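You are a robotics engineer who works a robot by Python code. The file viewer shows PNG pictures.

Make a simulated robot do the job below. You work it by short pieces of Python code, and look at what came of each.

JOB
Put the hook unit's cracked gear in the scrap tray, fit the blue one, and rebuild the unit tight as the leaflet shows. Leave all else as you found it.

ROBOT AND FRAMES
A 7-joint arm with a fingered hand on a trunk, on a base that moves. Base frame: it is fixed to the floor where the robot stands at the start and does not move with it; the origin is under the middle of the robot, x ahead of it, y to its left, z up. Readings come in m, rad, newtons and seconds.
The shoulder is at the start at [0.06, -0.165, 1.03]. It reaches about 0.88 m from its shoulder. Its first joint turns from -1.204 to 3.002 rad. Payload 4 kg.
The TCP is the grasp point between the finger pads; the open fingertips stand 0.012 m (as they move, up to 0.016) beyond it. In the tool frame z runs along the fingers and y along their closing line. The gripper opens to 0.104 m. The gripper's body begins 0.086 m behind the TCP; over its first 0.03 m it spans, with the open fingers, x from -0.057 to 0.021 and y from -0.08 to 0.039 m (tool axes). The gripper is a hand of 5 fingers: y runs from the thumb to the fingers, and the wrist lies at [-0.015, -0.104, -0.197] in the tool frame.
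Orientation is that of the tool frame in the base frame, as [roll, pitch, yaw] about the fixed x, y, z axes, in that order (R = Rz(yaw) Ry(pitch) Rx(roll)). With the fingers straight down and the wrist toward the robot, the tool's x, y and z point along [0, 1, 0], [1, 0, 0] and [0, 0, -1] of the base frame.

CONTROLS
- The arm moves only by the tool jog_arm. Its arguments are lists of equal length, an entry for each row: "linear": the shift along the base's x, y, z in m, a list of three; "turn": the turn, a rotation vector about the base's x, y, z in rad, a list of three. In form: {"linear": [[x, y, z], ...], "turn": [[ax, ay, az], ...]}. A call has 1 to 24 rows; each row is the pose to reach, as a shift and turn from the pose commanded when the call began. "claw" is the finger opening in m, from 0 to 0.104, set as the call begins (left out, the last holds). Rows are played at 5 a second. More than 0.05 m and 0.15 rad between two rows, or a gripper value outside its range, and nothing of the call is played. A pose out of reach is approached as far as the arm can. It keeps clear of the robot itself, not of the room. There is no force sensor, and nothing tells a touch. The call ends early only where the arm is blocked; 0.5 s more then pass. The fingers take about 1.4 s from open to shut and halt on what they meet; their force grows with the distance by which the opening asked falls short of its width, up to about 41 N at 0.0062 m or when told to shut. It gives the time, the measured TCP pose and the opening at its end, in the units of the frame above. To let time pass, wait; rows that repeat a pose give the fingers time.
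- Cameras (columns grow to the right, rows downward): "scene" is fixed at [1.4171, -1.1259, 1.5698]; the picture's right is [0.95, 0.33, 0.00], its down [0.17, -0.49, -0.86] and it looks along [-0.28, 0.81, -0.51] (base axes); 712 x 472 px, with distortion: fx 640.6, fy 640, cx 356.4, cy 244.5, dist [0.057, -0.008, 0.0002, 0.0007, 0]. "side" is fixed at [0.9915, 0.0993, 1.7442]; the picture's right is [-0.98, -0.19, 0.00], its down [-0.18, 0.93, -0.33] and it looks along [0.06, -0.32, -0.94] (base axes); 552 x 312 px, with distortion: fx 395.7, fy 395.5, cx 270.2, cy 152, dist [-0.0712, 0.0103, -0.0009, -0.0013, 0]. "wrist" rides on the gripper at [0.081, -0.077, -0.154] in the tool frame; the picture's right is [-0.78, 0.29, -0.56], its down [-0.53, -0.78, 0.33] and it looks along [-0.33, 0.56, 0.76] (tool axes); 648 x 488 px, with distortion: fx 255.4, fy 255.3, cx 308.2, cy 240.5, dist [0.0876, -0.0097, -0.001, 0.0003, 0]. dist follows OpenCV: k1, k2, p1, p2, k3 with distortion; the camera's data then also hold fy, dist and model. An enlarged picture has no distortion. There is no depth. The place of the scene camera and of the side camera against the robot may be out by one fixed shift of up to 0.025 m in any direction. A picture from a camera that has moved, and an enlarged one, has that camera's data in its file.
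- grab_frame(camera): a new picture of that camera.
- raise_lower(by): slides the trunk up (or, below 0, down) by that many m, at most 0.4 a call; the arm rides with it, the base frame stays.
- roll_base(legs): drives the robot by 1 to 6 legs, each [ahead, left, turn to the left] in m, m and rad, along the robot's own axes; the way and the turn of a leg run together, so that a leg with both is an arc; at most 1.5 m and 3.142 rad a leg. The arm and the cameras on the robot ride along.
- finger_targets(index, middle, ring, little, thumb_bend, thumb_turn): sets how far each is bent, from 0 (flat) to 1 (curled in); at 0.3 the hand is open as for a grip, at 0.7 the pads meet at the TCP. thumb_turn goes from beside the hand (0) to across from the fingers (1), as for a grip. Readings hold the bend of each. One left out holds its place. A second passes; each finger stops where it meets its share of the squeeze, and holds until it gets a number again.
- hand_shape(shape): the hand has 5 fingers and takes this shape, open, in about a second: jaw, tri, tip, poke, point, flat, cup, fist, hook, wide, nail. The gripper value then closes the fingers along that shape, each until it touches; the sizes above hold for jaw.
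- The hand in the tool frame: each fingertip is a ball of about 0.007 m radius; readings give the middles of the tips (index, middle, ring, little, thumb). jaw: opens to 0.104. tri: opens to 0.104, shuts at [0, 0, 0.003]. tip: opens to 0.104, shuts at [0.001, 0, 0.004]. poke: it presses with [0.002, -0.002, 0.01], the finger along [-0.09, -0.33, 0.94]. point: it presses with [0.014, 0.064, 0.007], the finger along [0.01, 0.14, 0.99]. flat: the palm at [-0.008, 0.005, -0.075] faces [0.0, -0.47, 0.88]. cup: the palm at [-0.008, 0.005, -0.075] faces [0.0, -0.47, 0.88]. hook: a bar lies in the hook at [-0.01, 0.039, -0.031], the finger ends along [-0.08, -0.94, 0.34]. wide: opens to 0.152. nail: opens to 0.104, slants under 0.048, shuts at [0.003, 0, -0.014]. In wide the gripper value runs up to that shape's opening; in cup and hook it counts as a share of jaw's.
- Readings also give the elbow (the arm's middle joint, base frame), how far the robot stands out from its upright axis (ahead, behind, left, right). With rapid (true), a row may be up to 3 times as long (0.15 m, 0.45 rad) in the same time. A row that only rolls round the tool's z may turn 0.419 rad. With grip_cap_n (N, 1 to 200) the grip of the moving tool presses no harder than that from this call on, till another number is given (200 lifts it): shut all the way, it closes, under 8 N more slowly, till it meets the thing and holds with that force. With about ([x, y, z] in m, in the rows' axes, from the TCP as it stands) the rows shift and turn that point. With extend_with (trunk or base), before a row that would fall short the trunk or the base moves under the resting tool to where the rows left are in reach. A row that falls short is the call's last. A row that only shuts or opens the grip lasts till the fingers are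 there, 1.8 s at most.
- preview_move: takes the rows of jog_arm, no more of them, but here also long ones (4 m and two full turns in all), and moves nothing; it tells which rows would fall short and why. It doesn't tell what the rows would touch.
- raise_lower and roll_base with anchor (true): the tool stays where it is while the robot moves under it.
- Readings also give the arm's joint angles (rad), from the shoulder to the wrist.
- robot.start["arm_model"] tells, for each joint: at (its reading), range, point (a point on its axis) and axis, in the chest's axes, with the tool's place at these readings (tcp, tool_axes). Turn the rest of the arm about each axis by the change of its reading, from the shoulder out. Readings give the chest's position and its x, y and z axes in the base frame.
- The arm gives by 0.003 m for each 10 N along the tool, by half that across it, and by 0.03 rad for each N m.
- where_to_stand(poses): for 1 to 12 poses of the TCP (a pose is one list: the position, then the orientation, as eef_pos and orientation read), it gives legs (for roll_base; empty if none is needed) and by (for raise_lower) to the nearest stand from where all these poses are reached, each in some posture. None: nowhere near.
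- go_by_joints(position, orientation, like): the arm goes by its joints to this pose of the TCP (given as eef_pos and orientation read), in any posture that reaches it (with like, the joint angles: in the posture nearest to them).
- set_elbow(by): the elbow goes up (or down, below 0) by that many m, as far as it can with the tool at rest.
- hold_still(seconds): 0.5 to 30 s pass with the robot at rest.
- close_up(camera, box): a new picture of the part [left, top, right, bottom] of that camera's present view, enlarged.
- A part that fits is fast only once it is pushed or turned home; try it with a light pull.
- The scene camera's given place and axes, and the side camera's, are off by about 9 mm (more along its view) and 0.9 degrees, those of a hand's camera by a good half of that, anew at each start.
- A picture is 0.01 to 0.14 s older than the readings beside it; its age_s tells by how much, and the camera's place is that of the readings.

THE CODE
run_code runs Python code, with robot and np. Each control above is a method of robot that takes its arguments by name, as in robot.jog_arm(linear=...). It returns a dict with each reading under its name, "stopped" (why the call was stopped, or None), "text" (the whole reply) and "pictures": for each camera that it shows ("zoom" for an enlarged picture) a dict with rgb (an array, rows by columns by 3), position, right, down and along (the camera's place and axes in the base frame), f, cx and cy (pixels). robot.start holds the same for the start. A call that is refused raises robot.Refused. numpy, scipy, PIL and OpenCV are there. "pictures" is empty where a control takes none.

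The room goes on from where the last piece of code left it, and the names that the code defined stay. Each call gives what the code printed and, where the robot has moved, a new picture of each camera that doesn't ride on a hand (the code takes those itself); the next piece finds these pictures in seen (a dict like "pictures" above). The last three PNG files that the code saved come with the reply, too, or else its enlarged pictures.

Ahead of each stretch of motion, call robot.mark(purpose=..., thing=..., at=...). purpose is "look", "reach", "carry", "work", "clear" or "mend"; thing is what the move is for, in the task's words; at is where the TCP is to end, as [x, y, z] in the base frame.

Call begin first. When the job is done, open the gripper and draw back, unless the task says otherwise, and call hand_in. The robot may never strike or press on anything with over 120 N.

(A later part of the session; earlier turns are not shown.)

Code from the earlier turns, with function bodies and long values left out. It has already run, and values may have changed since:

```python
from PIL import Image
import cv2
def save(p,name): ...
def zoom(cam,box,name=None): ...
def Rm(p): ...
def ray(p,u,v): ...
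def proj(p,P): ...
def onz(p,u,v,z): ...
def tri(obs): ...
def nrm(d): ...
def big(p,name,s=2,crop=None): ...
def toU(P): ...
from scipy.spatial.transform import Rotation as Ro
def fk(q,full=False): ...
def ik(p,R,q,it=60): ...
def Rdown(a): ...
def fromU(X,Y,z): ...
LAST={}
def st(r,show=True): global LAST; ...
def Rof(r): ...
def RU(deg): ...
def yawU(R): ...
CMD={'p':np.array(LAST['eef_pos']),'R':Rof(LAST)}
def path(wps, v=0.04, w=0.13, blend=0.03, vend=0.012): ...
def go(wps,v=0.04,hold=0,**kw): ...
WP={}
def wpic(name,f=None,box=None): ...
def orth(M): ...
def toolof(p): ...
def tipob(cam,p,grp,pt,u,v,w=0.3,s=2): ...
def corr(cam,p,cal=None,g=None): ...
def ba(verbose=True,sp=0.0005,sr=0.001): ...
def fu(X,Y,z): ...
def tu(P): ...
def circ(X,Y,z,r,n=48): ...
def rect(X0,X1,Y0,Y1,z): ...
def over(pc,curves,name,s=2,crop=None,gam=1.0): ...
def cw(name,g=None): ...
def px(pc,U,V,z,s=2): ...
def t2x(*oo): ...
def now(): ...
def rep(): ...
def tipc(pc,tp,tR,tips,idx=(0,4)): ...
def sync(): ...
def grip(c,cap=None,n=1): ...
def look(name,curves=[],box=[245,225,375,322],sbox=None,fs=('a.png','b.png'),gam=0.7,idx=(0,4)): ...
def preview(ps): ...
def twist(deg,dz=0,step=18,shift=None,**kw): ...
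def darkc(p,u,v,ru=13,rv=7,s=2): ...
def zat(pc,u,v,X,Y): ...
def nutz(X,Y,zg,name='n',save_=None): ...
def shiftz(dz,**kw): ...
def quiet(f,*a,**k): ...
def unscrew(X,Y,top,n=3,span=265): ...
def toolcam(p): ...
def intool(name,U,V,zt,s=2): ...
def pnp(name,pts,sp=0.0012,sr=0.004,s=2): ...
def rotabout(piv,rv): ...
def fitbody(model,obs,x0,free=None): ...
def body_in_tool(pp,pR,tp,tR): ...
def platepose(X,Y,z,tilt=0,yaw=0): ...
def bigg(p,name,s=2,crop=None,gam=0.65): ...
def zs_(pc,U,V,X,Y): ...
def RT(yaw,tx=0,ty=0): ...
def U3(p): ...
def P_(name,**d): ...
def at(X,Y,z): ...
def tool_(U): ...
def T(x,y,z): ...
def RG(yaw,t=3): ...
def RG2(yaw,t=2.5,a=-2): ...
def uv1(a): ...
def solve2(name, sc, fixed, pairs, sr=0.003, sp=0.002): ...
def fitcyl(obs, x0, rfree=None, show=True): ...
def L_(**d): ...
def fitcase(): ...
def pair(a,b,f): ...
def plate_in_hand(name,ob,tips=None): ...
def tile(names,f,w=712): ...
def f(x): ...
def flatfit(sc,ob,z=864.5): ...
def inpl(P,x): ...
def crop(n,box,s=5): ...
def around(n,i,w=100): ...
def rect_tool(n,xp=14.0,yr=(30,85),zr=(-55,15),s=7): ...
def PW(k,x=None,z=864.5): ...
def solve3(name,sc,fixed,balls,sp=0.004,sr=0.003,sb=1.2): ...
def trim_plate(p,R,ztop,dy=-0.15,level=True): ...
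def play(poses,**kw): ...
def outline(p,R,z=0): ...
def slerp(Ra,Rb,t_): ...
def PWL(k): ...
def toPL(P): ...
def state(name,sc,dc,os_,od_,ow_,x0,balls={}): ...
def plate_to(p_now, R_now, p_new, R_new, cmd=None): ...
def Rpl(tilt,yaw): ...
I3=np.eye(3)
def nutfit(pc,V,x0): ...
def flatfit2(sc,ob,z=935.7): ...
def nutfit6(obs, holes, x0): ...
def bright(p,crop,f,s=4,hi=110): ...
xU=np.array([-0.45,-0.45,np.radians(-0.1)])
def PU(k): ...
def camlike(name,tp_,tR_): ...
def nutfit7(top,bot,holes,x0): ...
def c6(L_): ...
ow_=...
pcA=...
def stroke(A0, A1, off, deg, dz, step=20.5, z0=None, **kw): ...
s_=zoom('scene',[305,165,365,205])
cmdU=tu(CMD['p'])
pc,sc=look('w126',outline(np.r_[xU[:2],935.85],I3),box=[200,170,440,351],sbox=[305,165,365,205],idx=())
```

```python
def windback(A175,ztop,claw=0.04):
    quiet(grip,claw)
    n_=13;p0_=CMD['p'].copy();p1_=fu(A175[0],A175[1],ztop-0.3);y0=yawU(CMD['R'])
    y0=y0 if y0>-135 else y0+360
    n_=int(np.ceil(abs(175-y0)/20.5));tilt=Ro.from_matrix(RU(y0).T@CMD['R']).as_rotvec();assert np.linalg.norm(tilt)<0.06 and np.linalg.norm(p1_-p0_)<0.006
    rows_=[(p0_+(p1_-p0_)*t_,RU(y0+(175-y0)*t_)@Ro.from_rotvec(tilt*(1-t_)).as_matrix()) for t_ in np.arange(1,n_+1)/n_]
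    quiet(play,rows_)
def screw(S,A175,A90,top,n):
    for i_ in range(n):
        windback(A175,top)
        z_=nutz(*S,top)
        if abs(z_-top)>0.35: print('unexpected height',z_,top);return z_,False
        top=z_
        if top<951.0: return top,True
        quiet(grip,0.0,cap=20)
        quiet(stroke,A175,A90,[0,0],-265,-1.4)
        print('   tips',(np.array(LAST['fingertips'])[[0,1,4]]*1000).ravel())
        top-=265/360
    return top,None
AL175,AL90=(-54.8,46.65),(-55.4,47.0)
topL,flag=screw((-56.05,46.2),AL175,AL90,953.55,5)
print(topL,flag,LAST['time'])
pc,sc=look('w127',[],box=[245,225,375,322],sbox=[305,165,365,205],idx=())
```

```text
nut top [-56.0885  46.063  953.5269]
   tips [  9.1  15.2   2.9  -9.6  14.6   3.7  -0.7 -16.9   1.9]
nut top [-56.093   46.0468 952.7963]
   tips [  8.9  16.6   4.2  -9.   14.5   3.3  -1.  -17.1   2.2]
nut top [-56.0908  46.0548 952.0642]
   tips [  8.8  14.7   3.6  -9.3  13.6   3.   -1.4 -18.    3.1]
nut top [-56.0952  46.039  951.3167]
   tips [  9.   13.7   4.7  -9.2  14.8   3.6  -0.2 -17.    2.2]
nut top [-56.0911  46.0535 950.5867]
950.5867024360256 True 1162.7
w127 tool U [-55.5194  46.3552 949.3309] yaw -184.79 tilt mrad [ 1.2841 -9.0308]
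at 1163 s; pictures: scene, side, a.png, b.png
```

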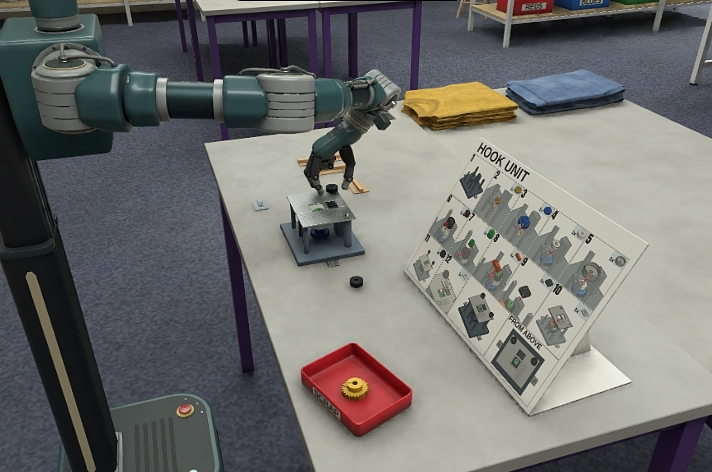

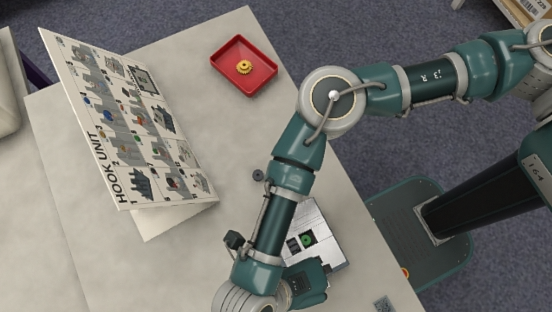

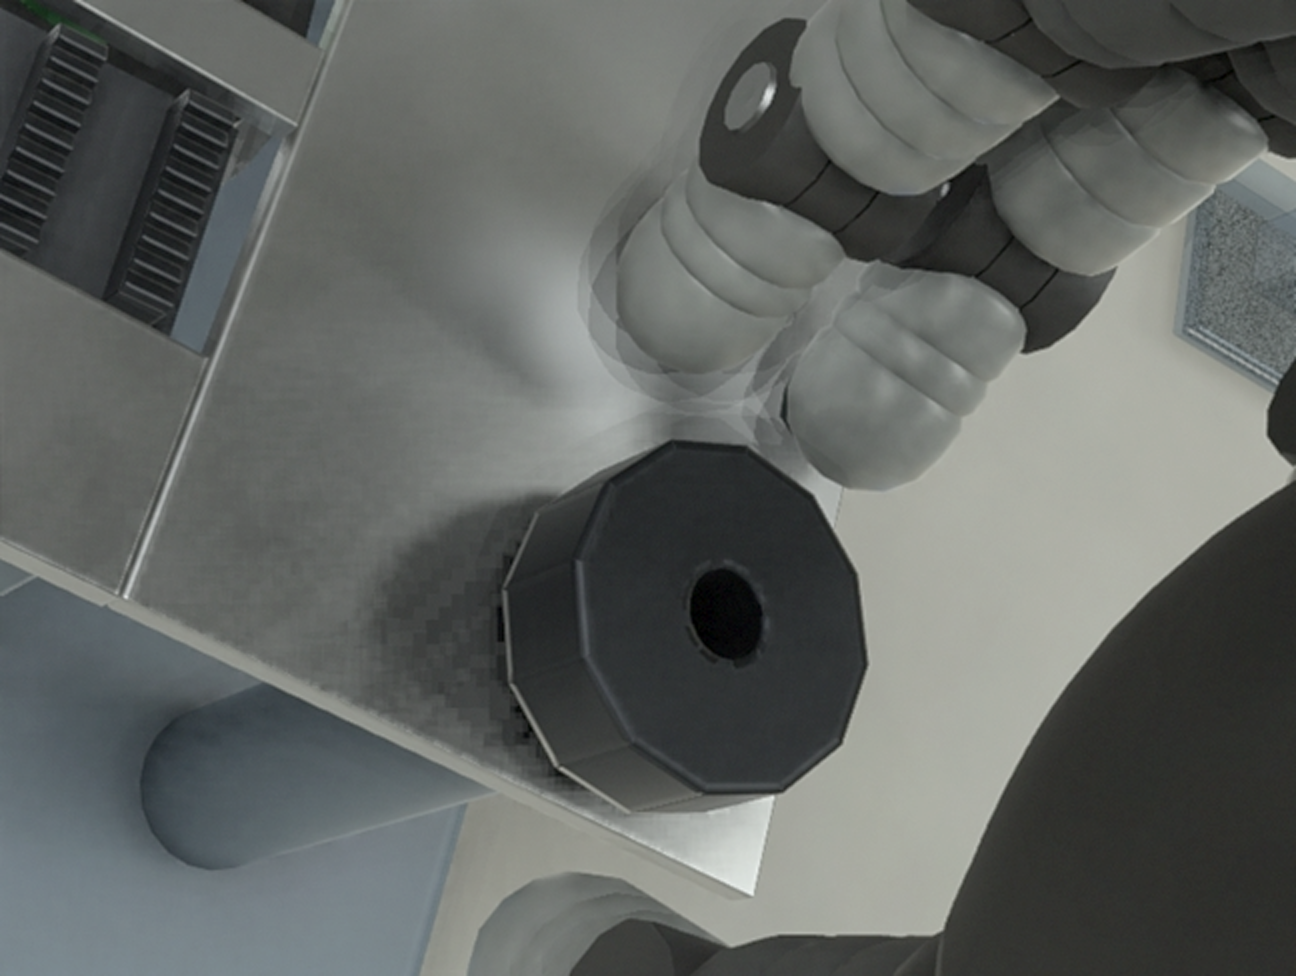

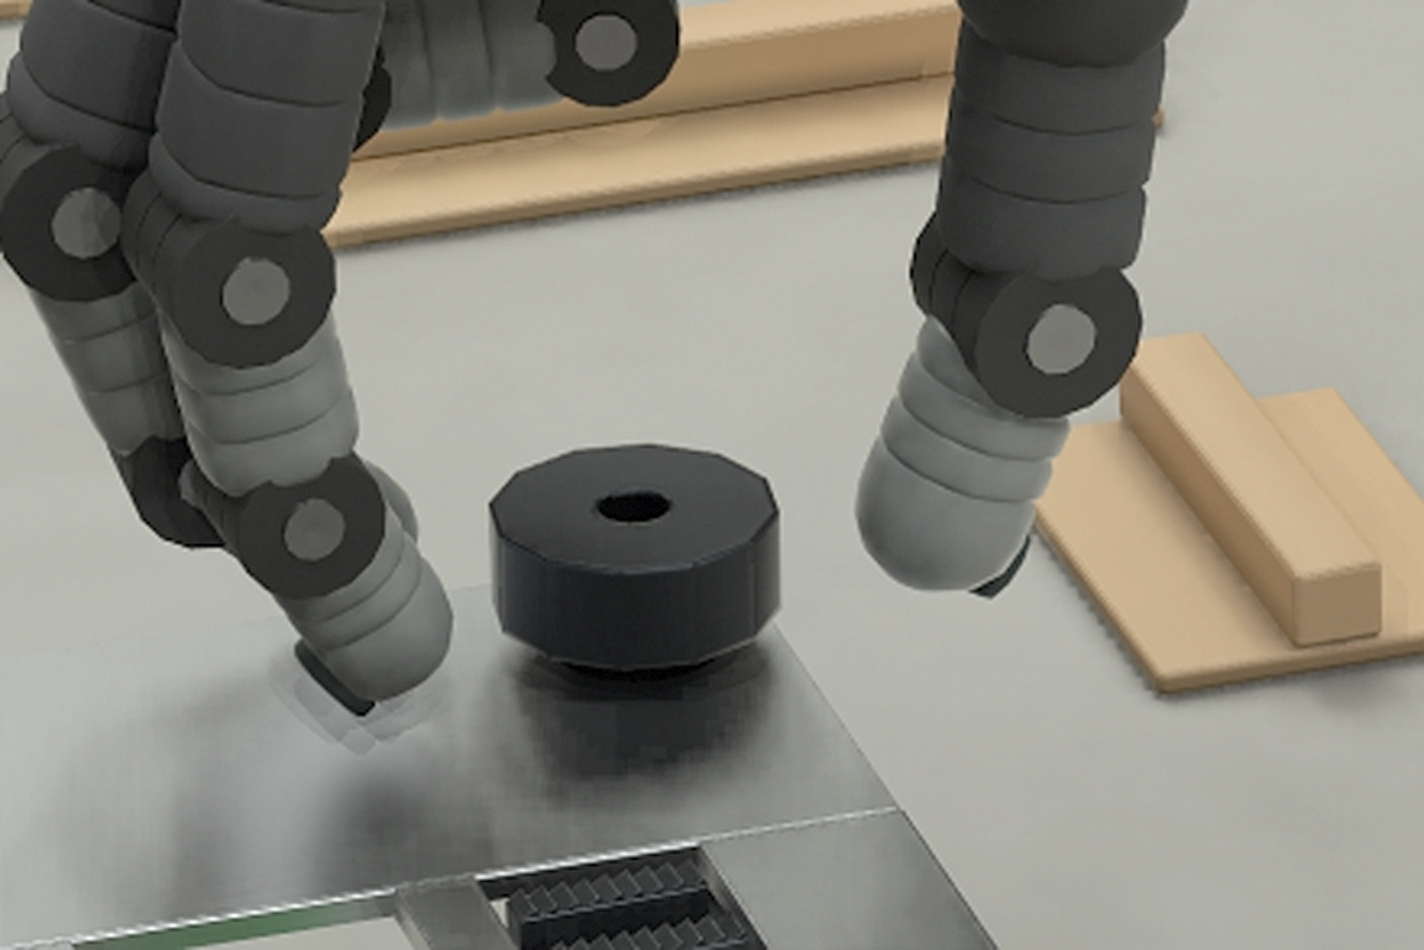

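```python
def nutangle(name):
    p_=wpic(name,box=[270,250,380,333]);pc_=cw(name);tp_,tR_=toolof(p_)
    g_=cv2.GaussianBlur(p_['rgb'].astype(np.float32).mean(2),(0,0),1.0)
    u_,v_=darkc(p_,600,435,ru=34,rv=40)
    zt=tp_[2]+0.0012;C_=onz(pc_,u_,v_,zt)
    ph=np.radians(np.arange(0,360,1.0));rr=np.arange(11.5,15.5,0.05)
    P_1=np.array([[C_+ (tR_[:,0]*np.cos(a)+tR_[:,1]*np.sin(a))*r_/1000 for r_ in rr] for a in ph]).reshape(-1,3)
    uv=proj(pc_,P_1).astype(np.float32);S_=cv2.remap(g_,uv[:,0].reshape(len(ph),-1),uv[:,1].reshape(len(ph),-1),cv2.INTER_LINEAR)
    G_=np.gradient(S_,axis=1);k_=G_.argmax(1);r_e=rr[k_]
    sel=(np.degrees(ph)>115)&(np.degrees(ph)<235)
    best=[]
    for a0 in np.arange(0,30,0.5):
        m_=1/np.cos(np.radians((np.degrees(ph[sel])-a0)%30-15))
        A_=np.c_[m_,np.cos(ph[sel]),np.sin(ph[sel]),np.cos(2*ph[sel]),np.sin(2*ph[sel])];c_,res=np.linalg.lstsq(A_,r_e[sel],rcond=None)[:2];best.append((float(res[0]),a0))
    e_,a0=min(best);print(name,'vertex angle in tool',a0,'rms',round(np.sqrt(e_/sel.sum()),3),'hand yaw',round(yawU(tR_),1),'tips',(p_['tips'][[0,1,4]]*1000).round(1).ravel())
    return a0
quiet(grip,0.0,cap=32)
nutangle('n0')
stroke(AL175,(-54.6,46.5),[0,0],-160,-0.9)
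nutangle('n1');zL=nutz(-56.05,46.2,950.15)
tile(['n0','n1'],'a.png',w=648)
```

```text
n0 vertex angle in tool 5.5 rms 0.23 hand yaw -184.9 tips [ 10.   12.6   3.5  -5.   16.9   2.9  -4.2 -16.1   1.4]
t 1167.0 stopped None pos [0.9535 0.0706 0.9481] U [-0.0538  0.0464  0.9481] rpy [3.139 0.    2.489] gap 0.0126
   err mm [ 0.3955 -0.716  -1.2806] rot mrad [ 2.0584 -1.5763  1.9058] yaw 15.1 q [1.604, 0.75, -1.909, 2.033, 0.789, -1.012, 1.306]
n1 vertex angle in tool 15.0 rms 0.776 hand yaw 15.2 tips [  9.3  15.6   4.2 -11.2  10.7   1.    4.  -16.    2.1]
nut top [-56.0898  46.0584 950.1903]
at 1167 s; pictures: scene, side, a.png
```

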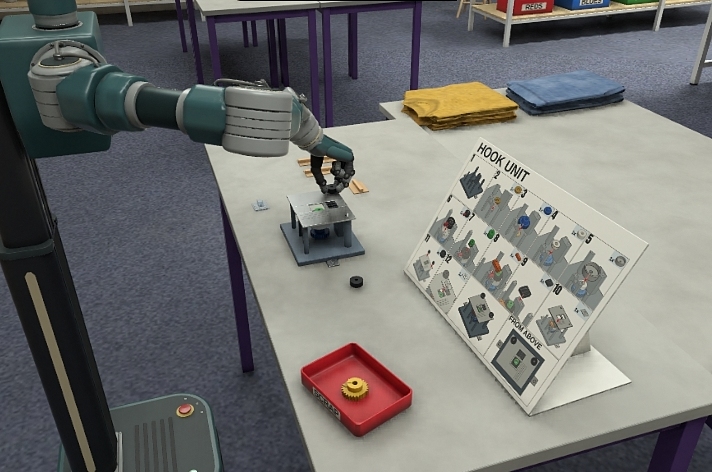

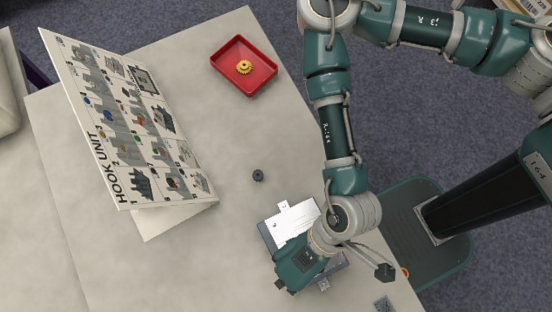

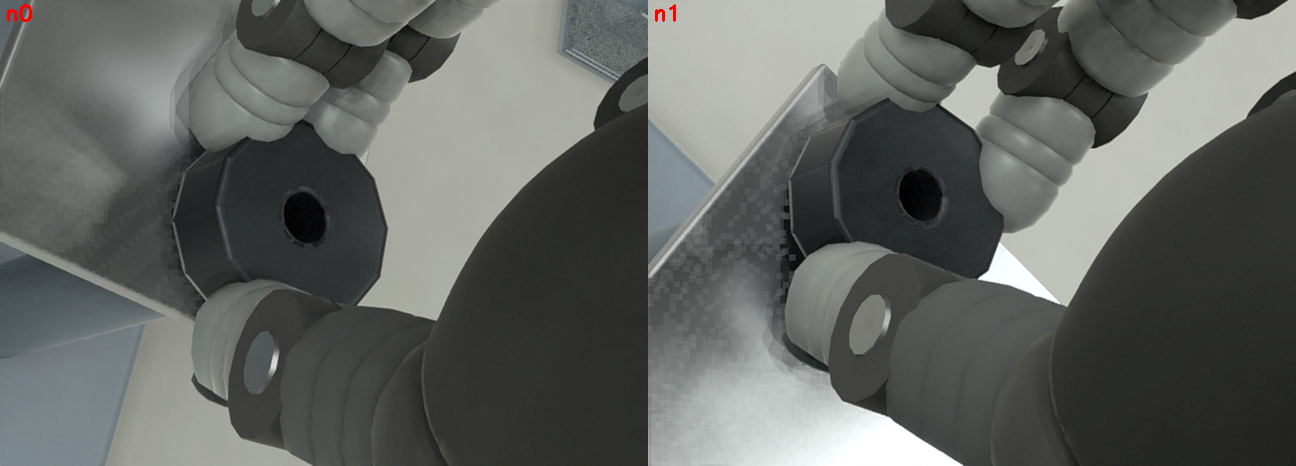

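```python
def nutz_img(p_,X,Y,zg):
    sc_=corr('s',p_);u,v=proj(sc_,fu(X,Y,zg))[0];k_=p_['f']/3846.
    a=darkc(p_,u*2+.5,v*2+.5,ru=13*k_,rv=7*k_);return zat(sc_,*a,X,Y)+[0,0,0.17]
for n_ in ['w4s','w5s','w6s','w7s','w8s','w9s','w10s','w11s','w12s','w13s','w14s','w15s']:
    try: print(n_,round(WP[n_]['f']),nutz_img(WP[n_],-56.05,46.2,950.1),nutz_img(WP[n_],55.8,46.2,950.1))
    except Exception as e: print(n_,e)
tile(['w4s','w6s','w8s','w9s'],'a.png',w=712)
s_=zoom('scene',[305,165,365,205]);over(corr('s',s_),[],'b.png',gam=0.6)
```

```text
w4s 3846 [-54.8784  50.316  950.1128] [ 55.8224  46.2725 950.1112]
w5s index -1 is out of bounds for axis 0 with size 0
w6s index -1 is out of bounds for axis 0 with size 0
w7s 3854 [-55.4061  48.4752 950.7465] [ 55.7609  46.0735 950.164 ]
w8s 3850 [-56.471   44.6945 951.765 ] [ 55.7574  46.0624 950.0004]
w9s 3850 [-56.1019  46.0153 950.515 ] [ 55.7514  46.0427 950.004 ]
w10s 3850 [-56.0995  46.0237 950.9577] [ 55.7453  46.023  950.0154]
w11s 3850 [-56.0965  46.0344 951.7093] [ 55.7431  46.016  950.0087]
w12s 3850 [-56.2269  45.569  947.7867] [ 55.7463  46.0263 950.017 ]
w13s 3850 [-57.7376  40.0761 949.5015] [ 55.7448  46.0214 950.0324]
w14s 'w14s'
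w15s 3846 [-56.4296  44.8432 949.8621] [ 54.2728  41.1837 950.1037]
at 1167 s; pictures: a.png, b.png
```

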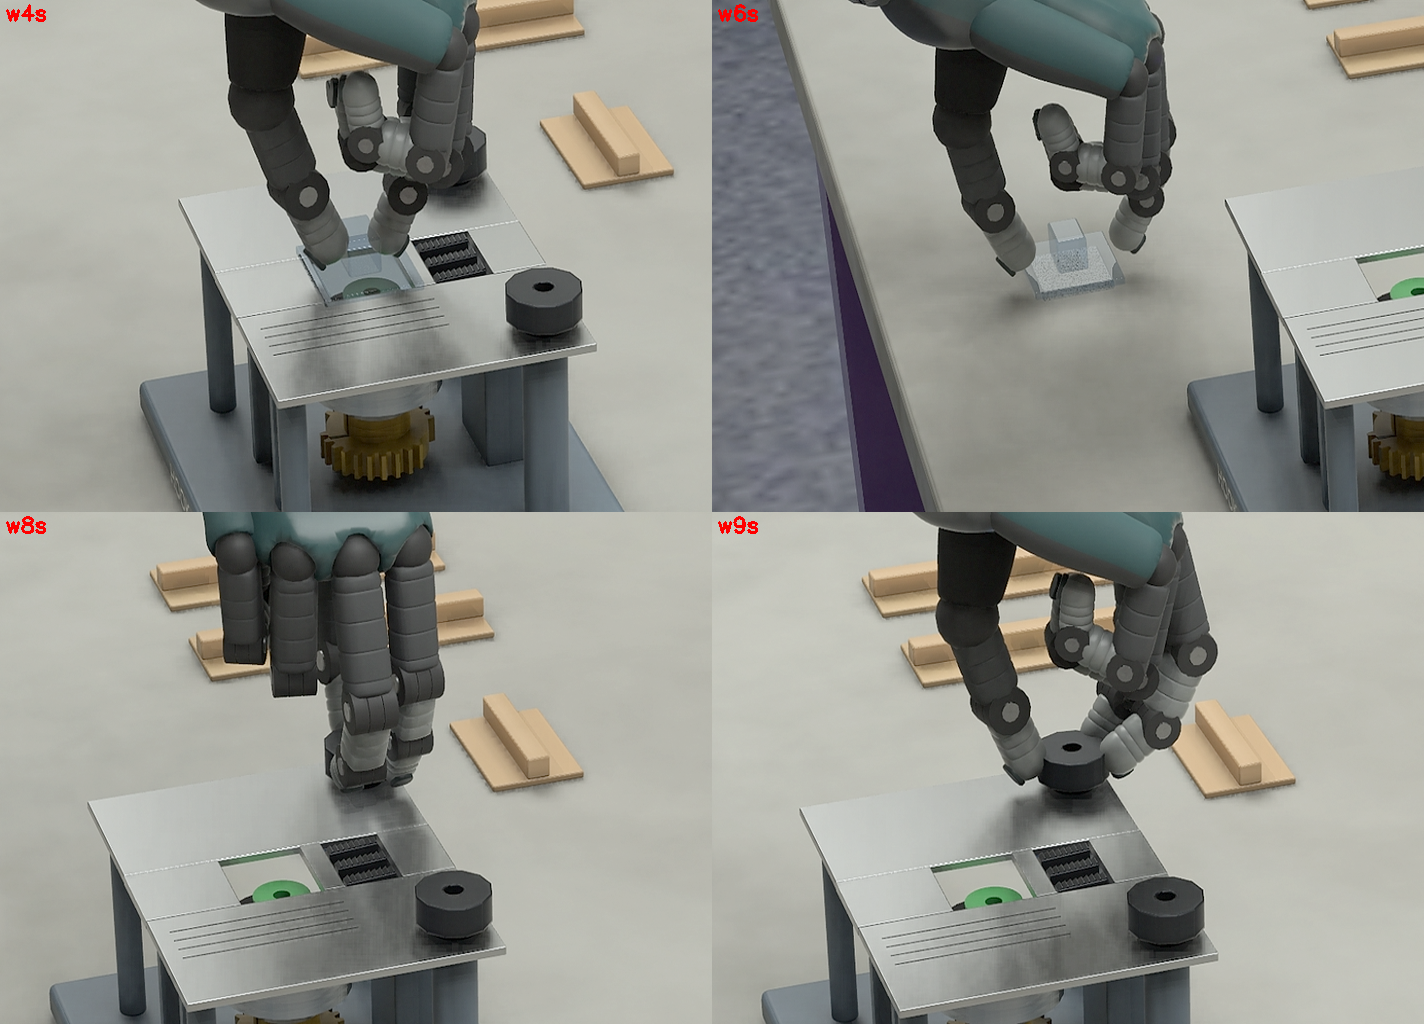

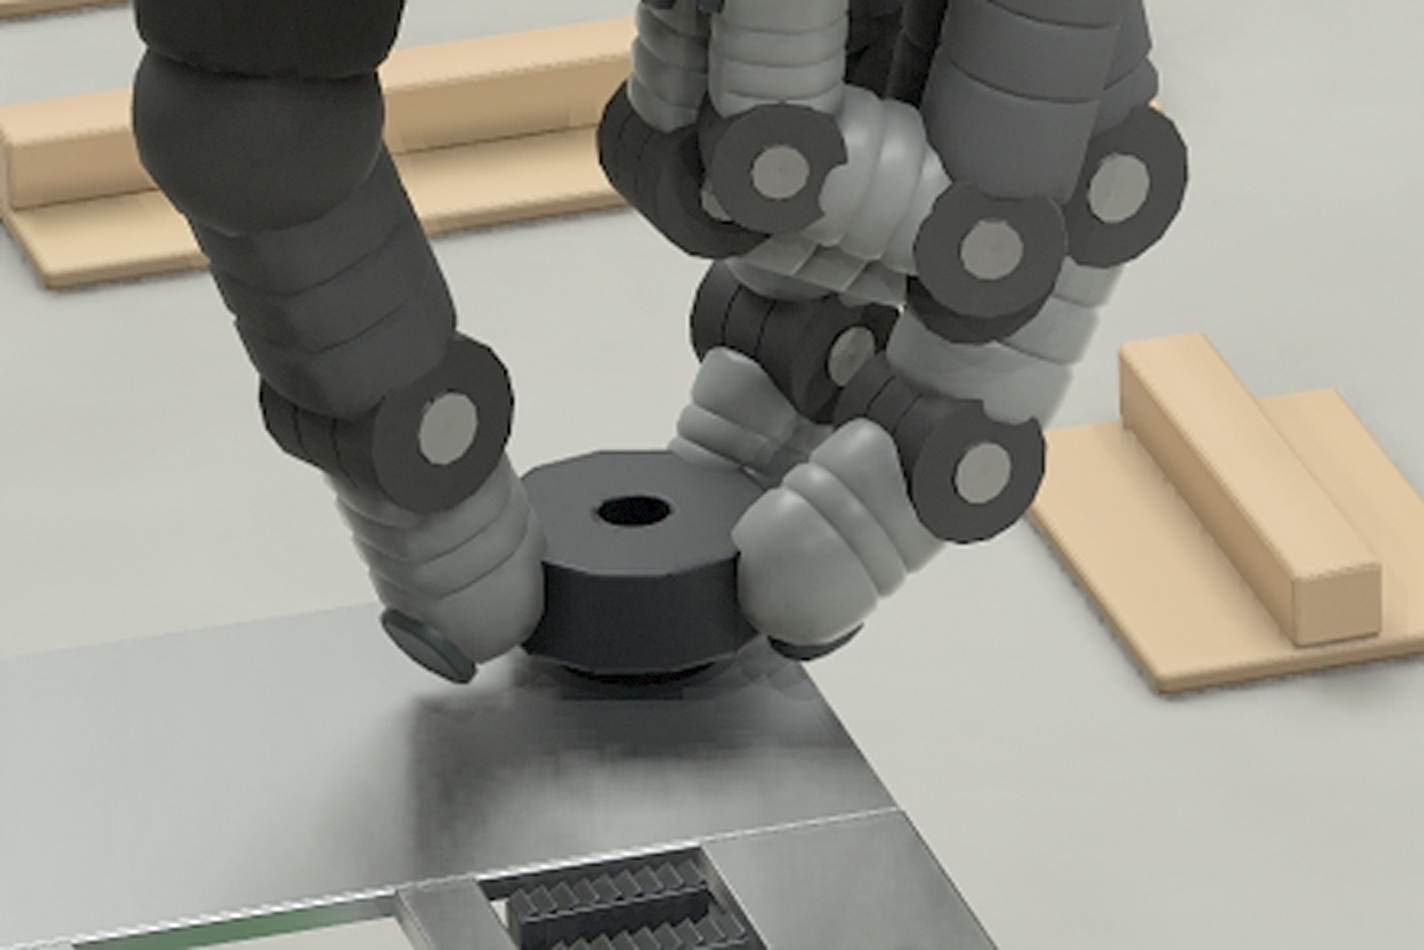

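```python
print([(n_,round(yawU(toolof(WP[n_])[1]),1)) for n_ in ('w7','w8','w9','w10','w11')])
s0_=zoom('scene',[318,176,348,196])
stroke((-54.6,46.5),(-54.6,46.5),[0,0],-20,-0.1,step=7)
nutangle('n2');zL=nutz(-56.05,46.2,950.15)
s1_=zoom('scene',[318,176,348,196]);WP['t0']=s0_;WP['t1']=s1_
tile(['n1','n2','t0','t1'],'a.png',w=700)
```

```text
[('w7', np.float64(-90.0)), ('w8', np.float64(-90.0)), ('w9', np.float64(0.1)), ('w10', np.float64(-185.2)), ('w11', np.float64(-185.7))]
t 1168.0 stopped None pos [0.9514 0.0722 0.9478] U [-0.0563  0.0457  0.9478] rpy [ 3.138 -0.004  2.14 ] gap 0.0136
   err mm [-1.7045  0.884  -1.4806] rot mrad [ 5.3048 -0.8756  1.9645] yaw -4.9 q [1.553, 0.663, -1.85, 2.037, 0.752, -1.309, 1.648]
n2 vertex angle in tool 7.5 rms 0.609 hand yaw -4.8 tips [  9.3  15.6   4.2 -11.   13.1   3.   -1.5 -15.3   2.6]
nut top [-56.0923  46.0496 950.1644]
at 1168 s; pictures: scene, side, a.png
```

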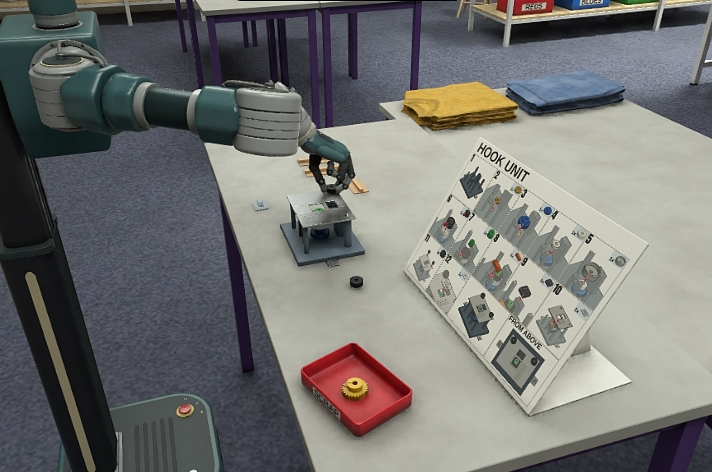

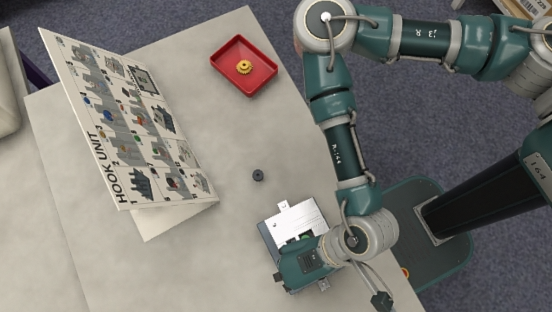

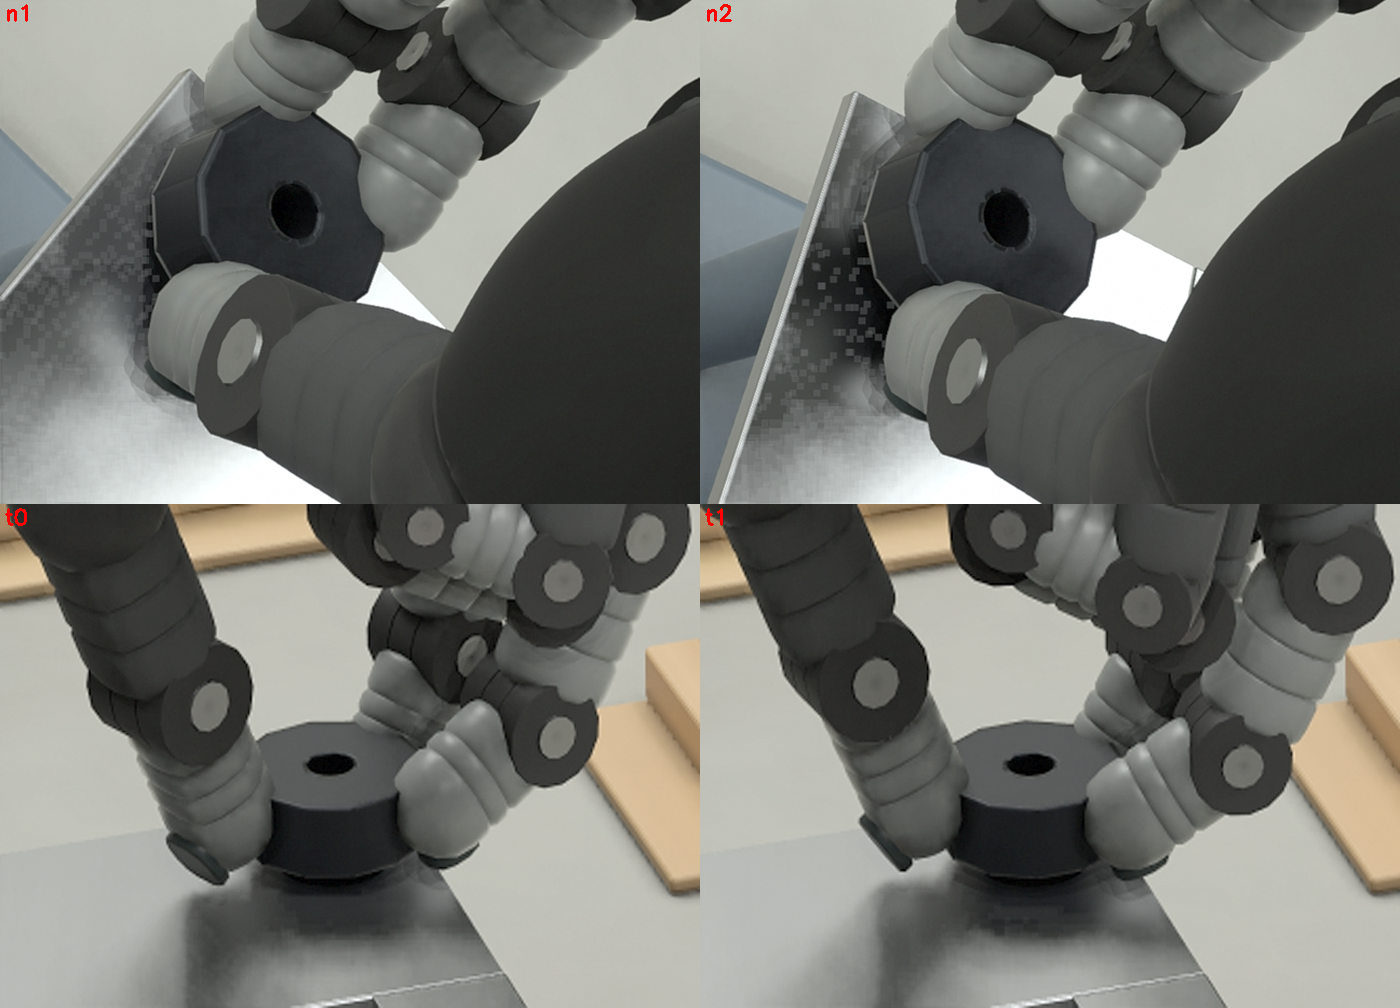

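```python
stroke((-54.6,46.5),(-54.8,46.6),[0,0],-20,0,step=7)
nutangle('n3');zL=nutz(-56.05,46.2,950.15)
WP['t2']=zoom('scene',[318,176,348,196])
tile(['n2','n3','t1','t2'],'a.png',w=700)
```

```text
t 1169.0 stopped None pos [0.9507 0.0734 0.9476] U [-0.0577  0.0459  0.9476] rpy [ 3.136 -0.002  1.796] gap 0.0136
   err mm [-2.3621  1.8644 -1.6806] rot mrad [ 3.1807 -5.0161  7.0319] yaw -24.6 q [1.55, 0.548, -1.826, 1.979, 0.826, -1.559, 1.948]
n3 vertex angle in tool 27.0 rms 0.423 hand yaw -24.5 tips [  8.5  13.1   4.2 -11.1  14.4   2.8  -5.  -16.1   1.6]
nut top [-56.0963  46.0351 950.1464]
at 1169 s; pictures: scene, side, a.png
```

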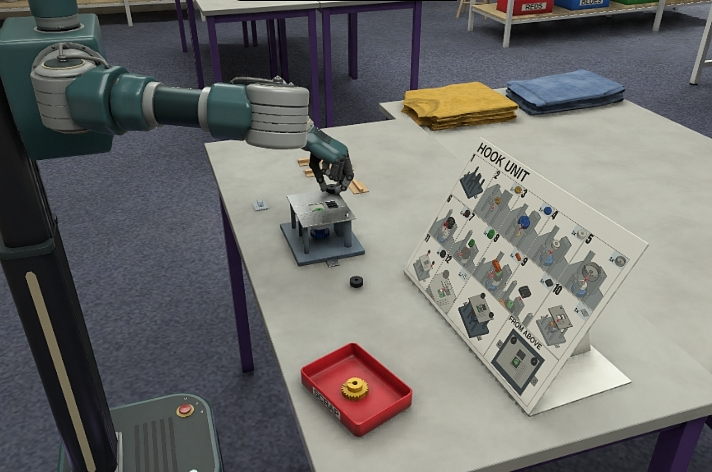

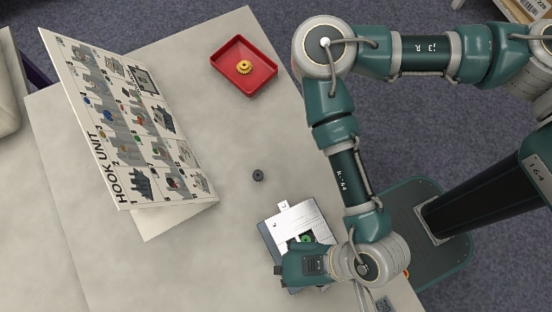

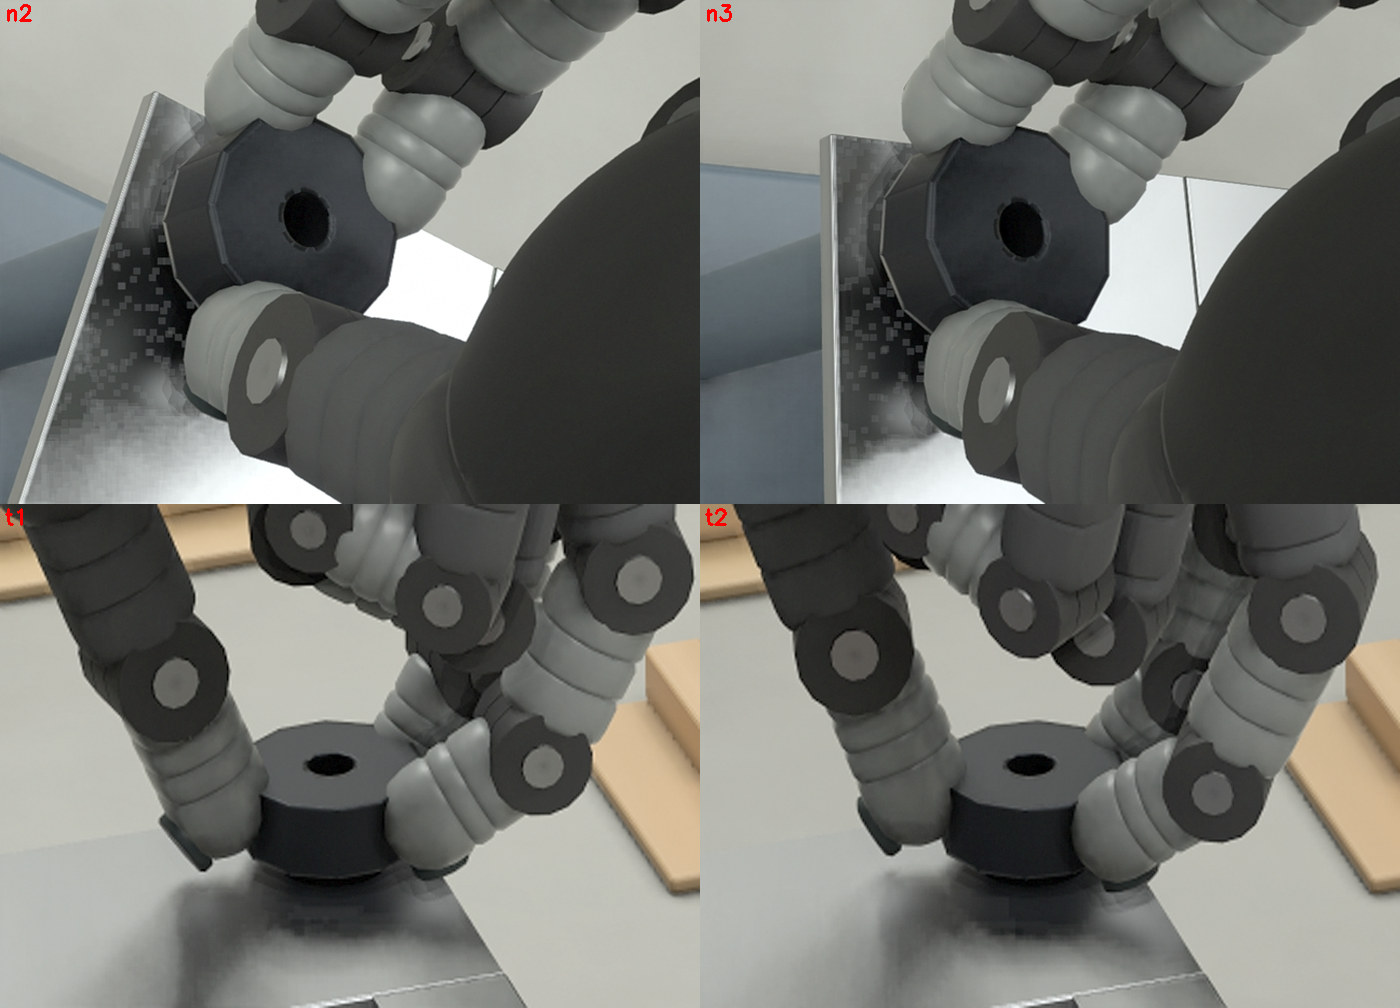

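```python
stroke((-54.8,46.6),(-54.8,46.6),[0,0],-14,0,step=7)
nutangle('n4');zL=nutz(-56.05,46.2,950.15)
WP['t3']=zoom('scene',[318,176,348,196])
tile(['n3','n4','t2','t3'],'a.png',w=700)
```

```text
t 1169.9 stopped None pos [0.9525 0.0745 0.9481] U [-0.0575  0.048   0.9481] rpy [3.134 0.003 1.553] gap 0.0133
   err mm [-0.5621  2.9644 -1.1806] rot mrad [-3.1662 -7.5249  8.395 ] yaw -38.5 q [1.517, 0.48, -1.78, 1.911, 0.888, -1.719, 2.129]
n4 vertex angle in tool 29.0 rms 0.452 hand yaw -38.5 tips [  8.5  13.1   4.2 -11.7  14.6   3.   -3.7 -15.7   2.3]
nut top [-56.0939  46.0439 950.1055]
at 1170 s; pictures: scene, side, a.png
```

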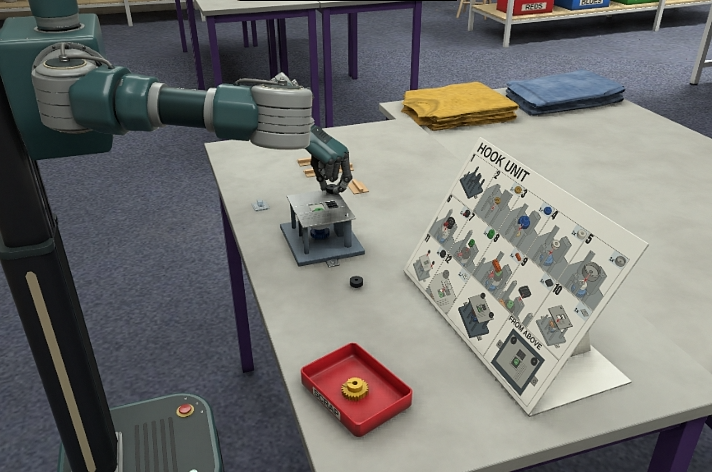

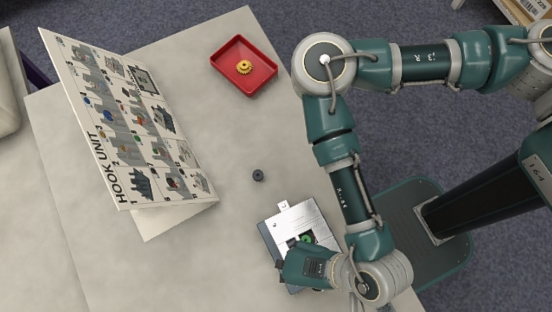

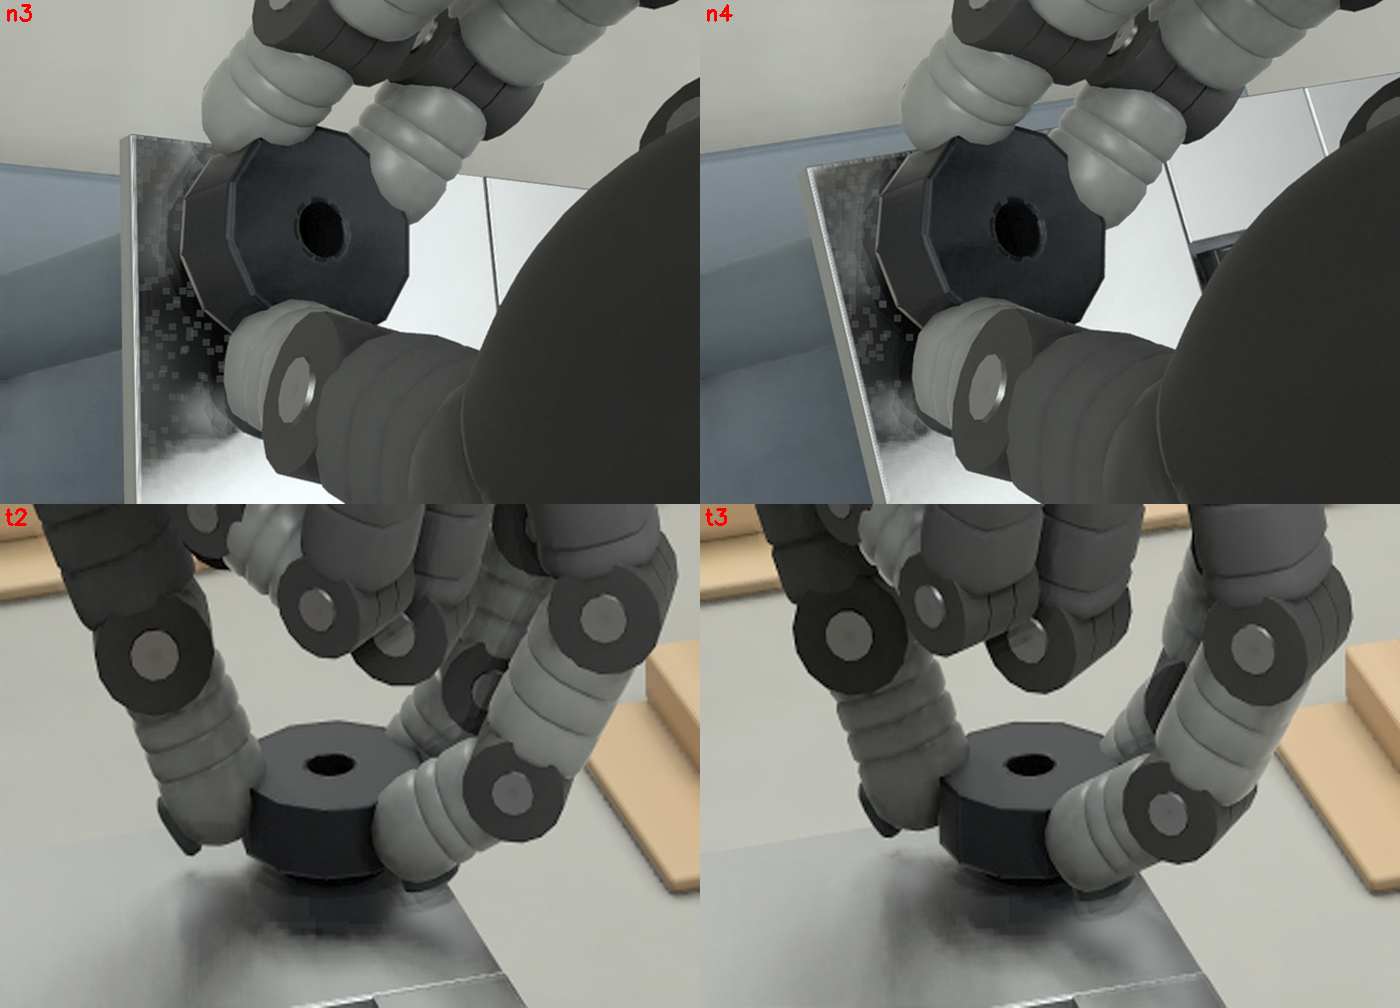

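```python
stroke((-54.8,46.6),(-55.2,46.6),[0,0],-22,-0.1,step=7)
nutangle('n5');zL=nutz(-56.05,46.2,950.1)
WP['t4']=zoom('scene',[318,176,348,196])
tile(['n4','n5','t3','t4'],'a.png',w=700)
def cropz(n_,X,Y,z,w=60):
    sc_=corr('s',WP[n_]);u,v=proj(sc_,fu(X,Y,z))[0];u=int(u);v=int(v)
    im=WP[n_]['rgb'][v-w*2//3:v+w,u-w:u+w];im=(255*(im/255.)**0.55).astype(np.uint8);return cv2.resize(im,None,fx=5,fy=5,interpolation=cv2.INTER_CUBIC)
Image.fromarray(np.hstack([cropz('w4s',-56,46.2,950),cropz('w7s',-56,46.2,950),cropz('w8s',-56,46.2,950)])).save('b.png')
```

```text
t 1171.1 stopped None pos [0.9528 0.0744 0.9486] U [-0.0572  0.0481  0.9486] rpy [ 3.134 -0.002  1.168] gap 0.0132
   err mm [-0.0186  2.5471 -0.5806] rot mrad [-1.1649 -7.7648  7.3484] yaw -60.6 q [1.588, 0.363, -1.843, 1.768, 1.122, -1.82, 2.461]
n5 vertex angle in tool 27.0 rms 0.425 hand yaw -60.5 tips [  8.8  11.8   4.4 -10.4  14.1   3.7  -5.  -16.1   1.1]
nut top [-56.103   46.0111 950.0714]
at 1171 s; pictures: scene, side, a.png, b.png
```

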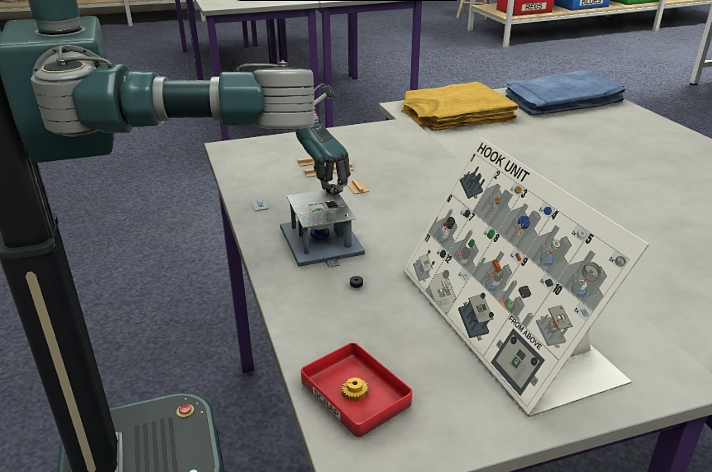

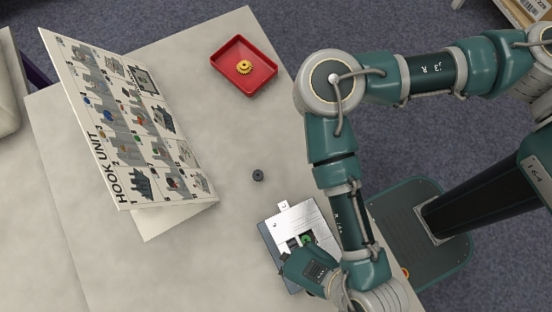

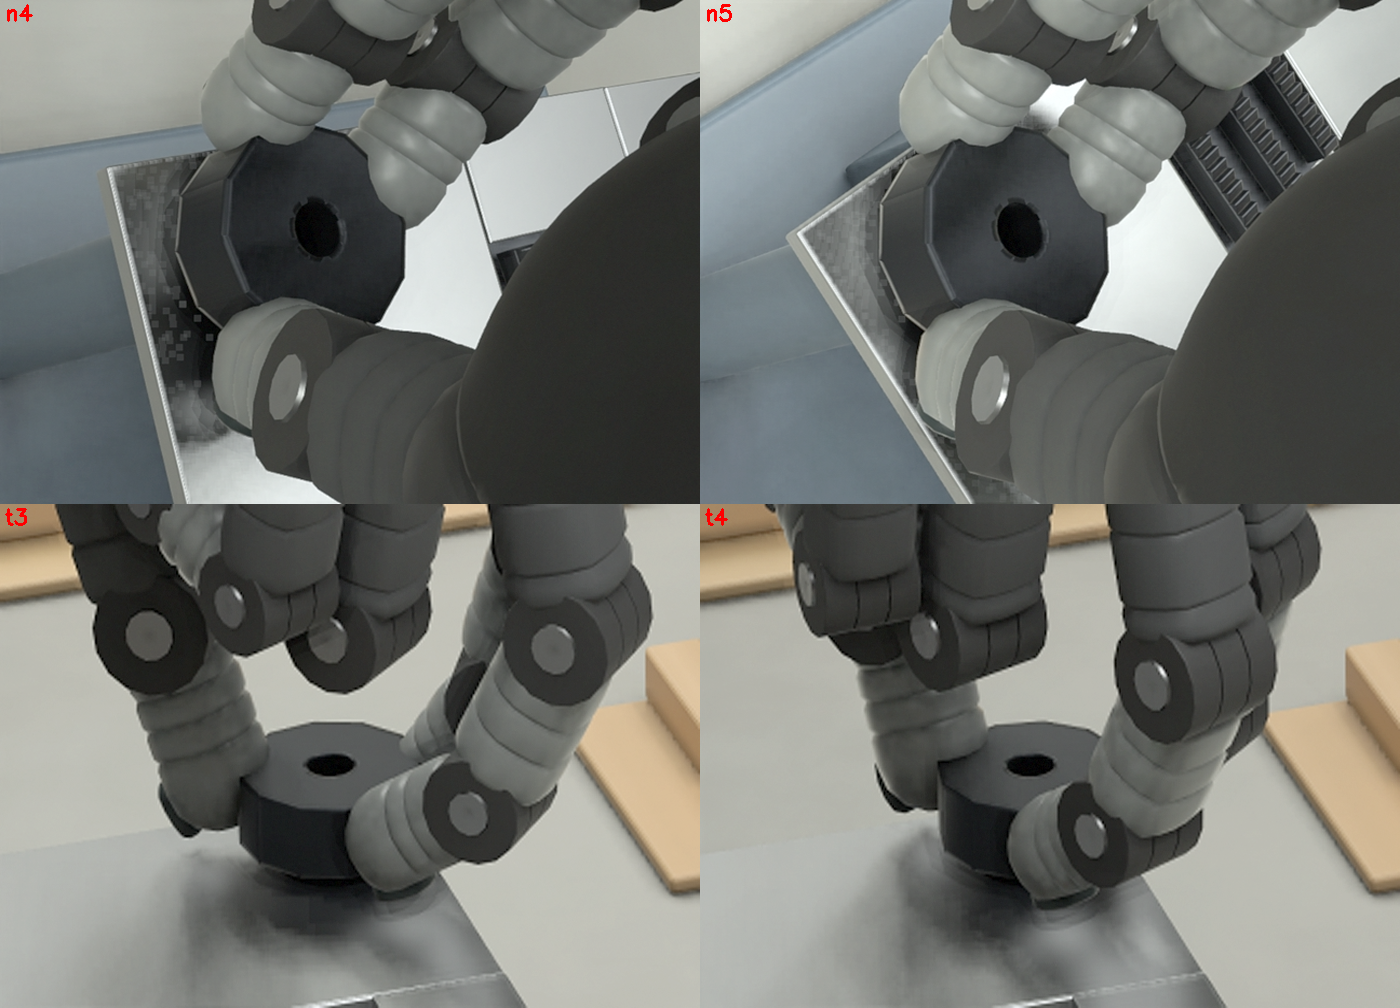

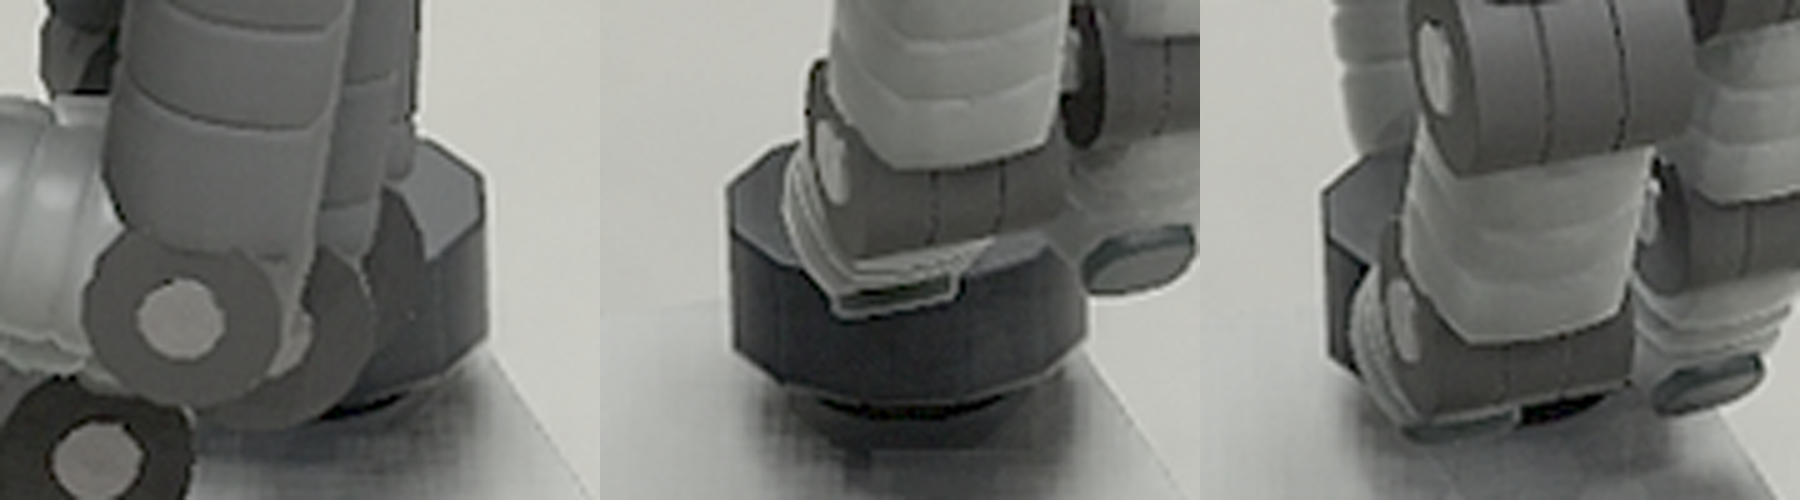

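```python
stroke((-55.2,46.6),(-55.4,47.0),[0,0],-28,-0.1,step=7)
nutangle('n6')
WP['t5']=zoom('scene',[318,176,348,196])
tile(['n5','n6','t4','t5'],'a.png',w=700)
```

```text
t 1172.6 stopped None pos [0.9519 0.0723 0.9483] U [-0.0561  0.0461  0.9483] rpy [3.135 0.008 0.682] gap 0.0132
   err mm [-1.1142  0.0449 -0.7806] rot mrad [-10.1503   2.1059  10.0745] yaw -88.4 q [1.51, 0.281, -1.738, 1.541, 1.297, -2.002, 2.775]
n6 vertex angle in tool 15.5 rms 0.576 hand yaw -88.3 tips [  8.4  12.3   4.2 -10.2  13.5   3.9  -6.1 -16.1   2. ]
at 1173 s; pictures: scene, side, a.png
```

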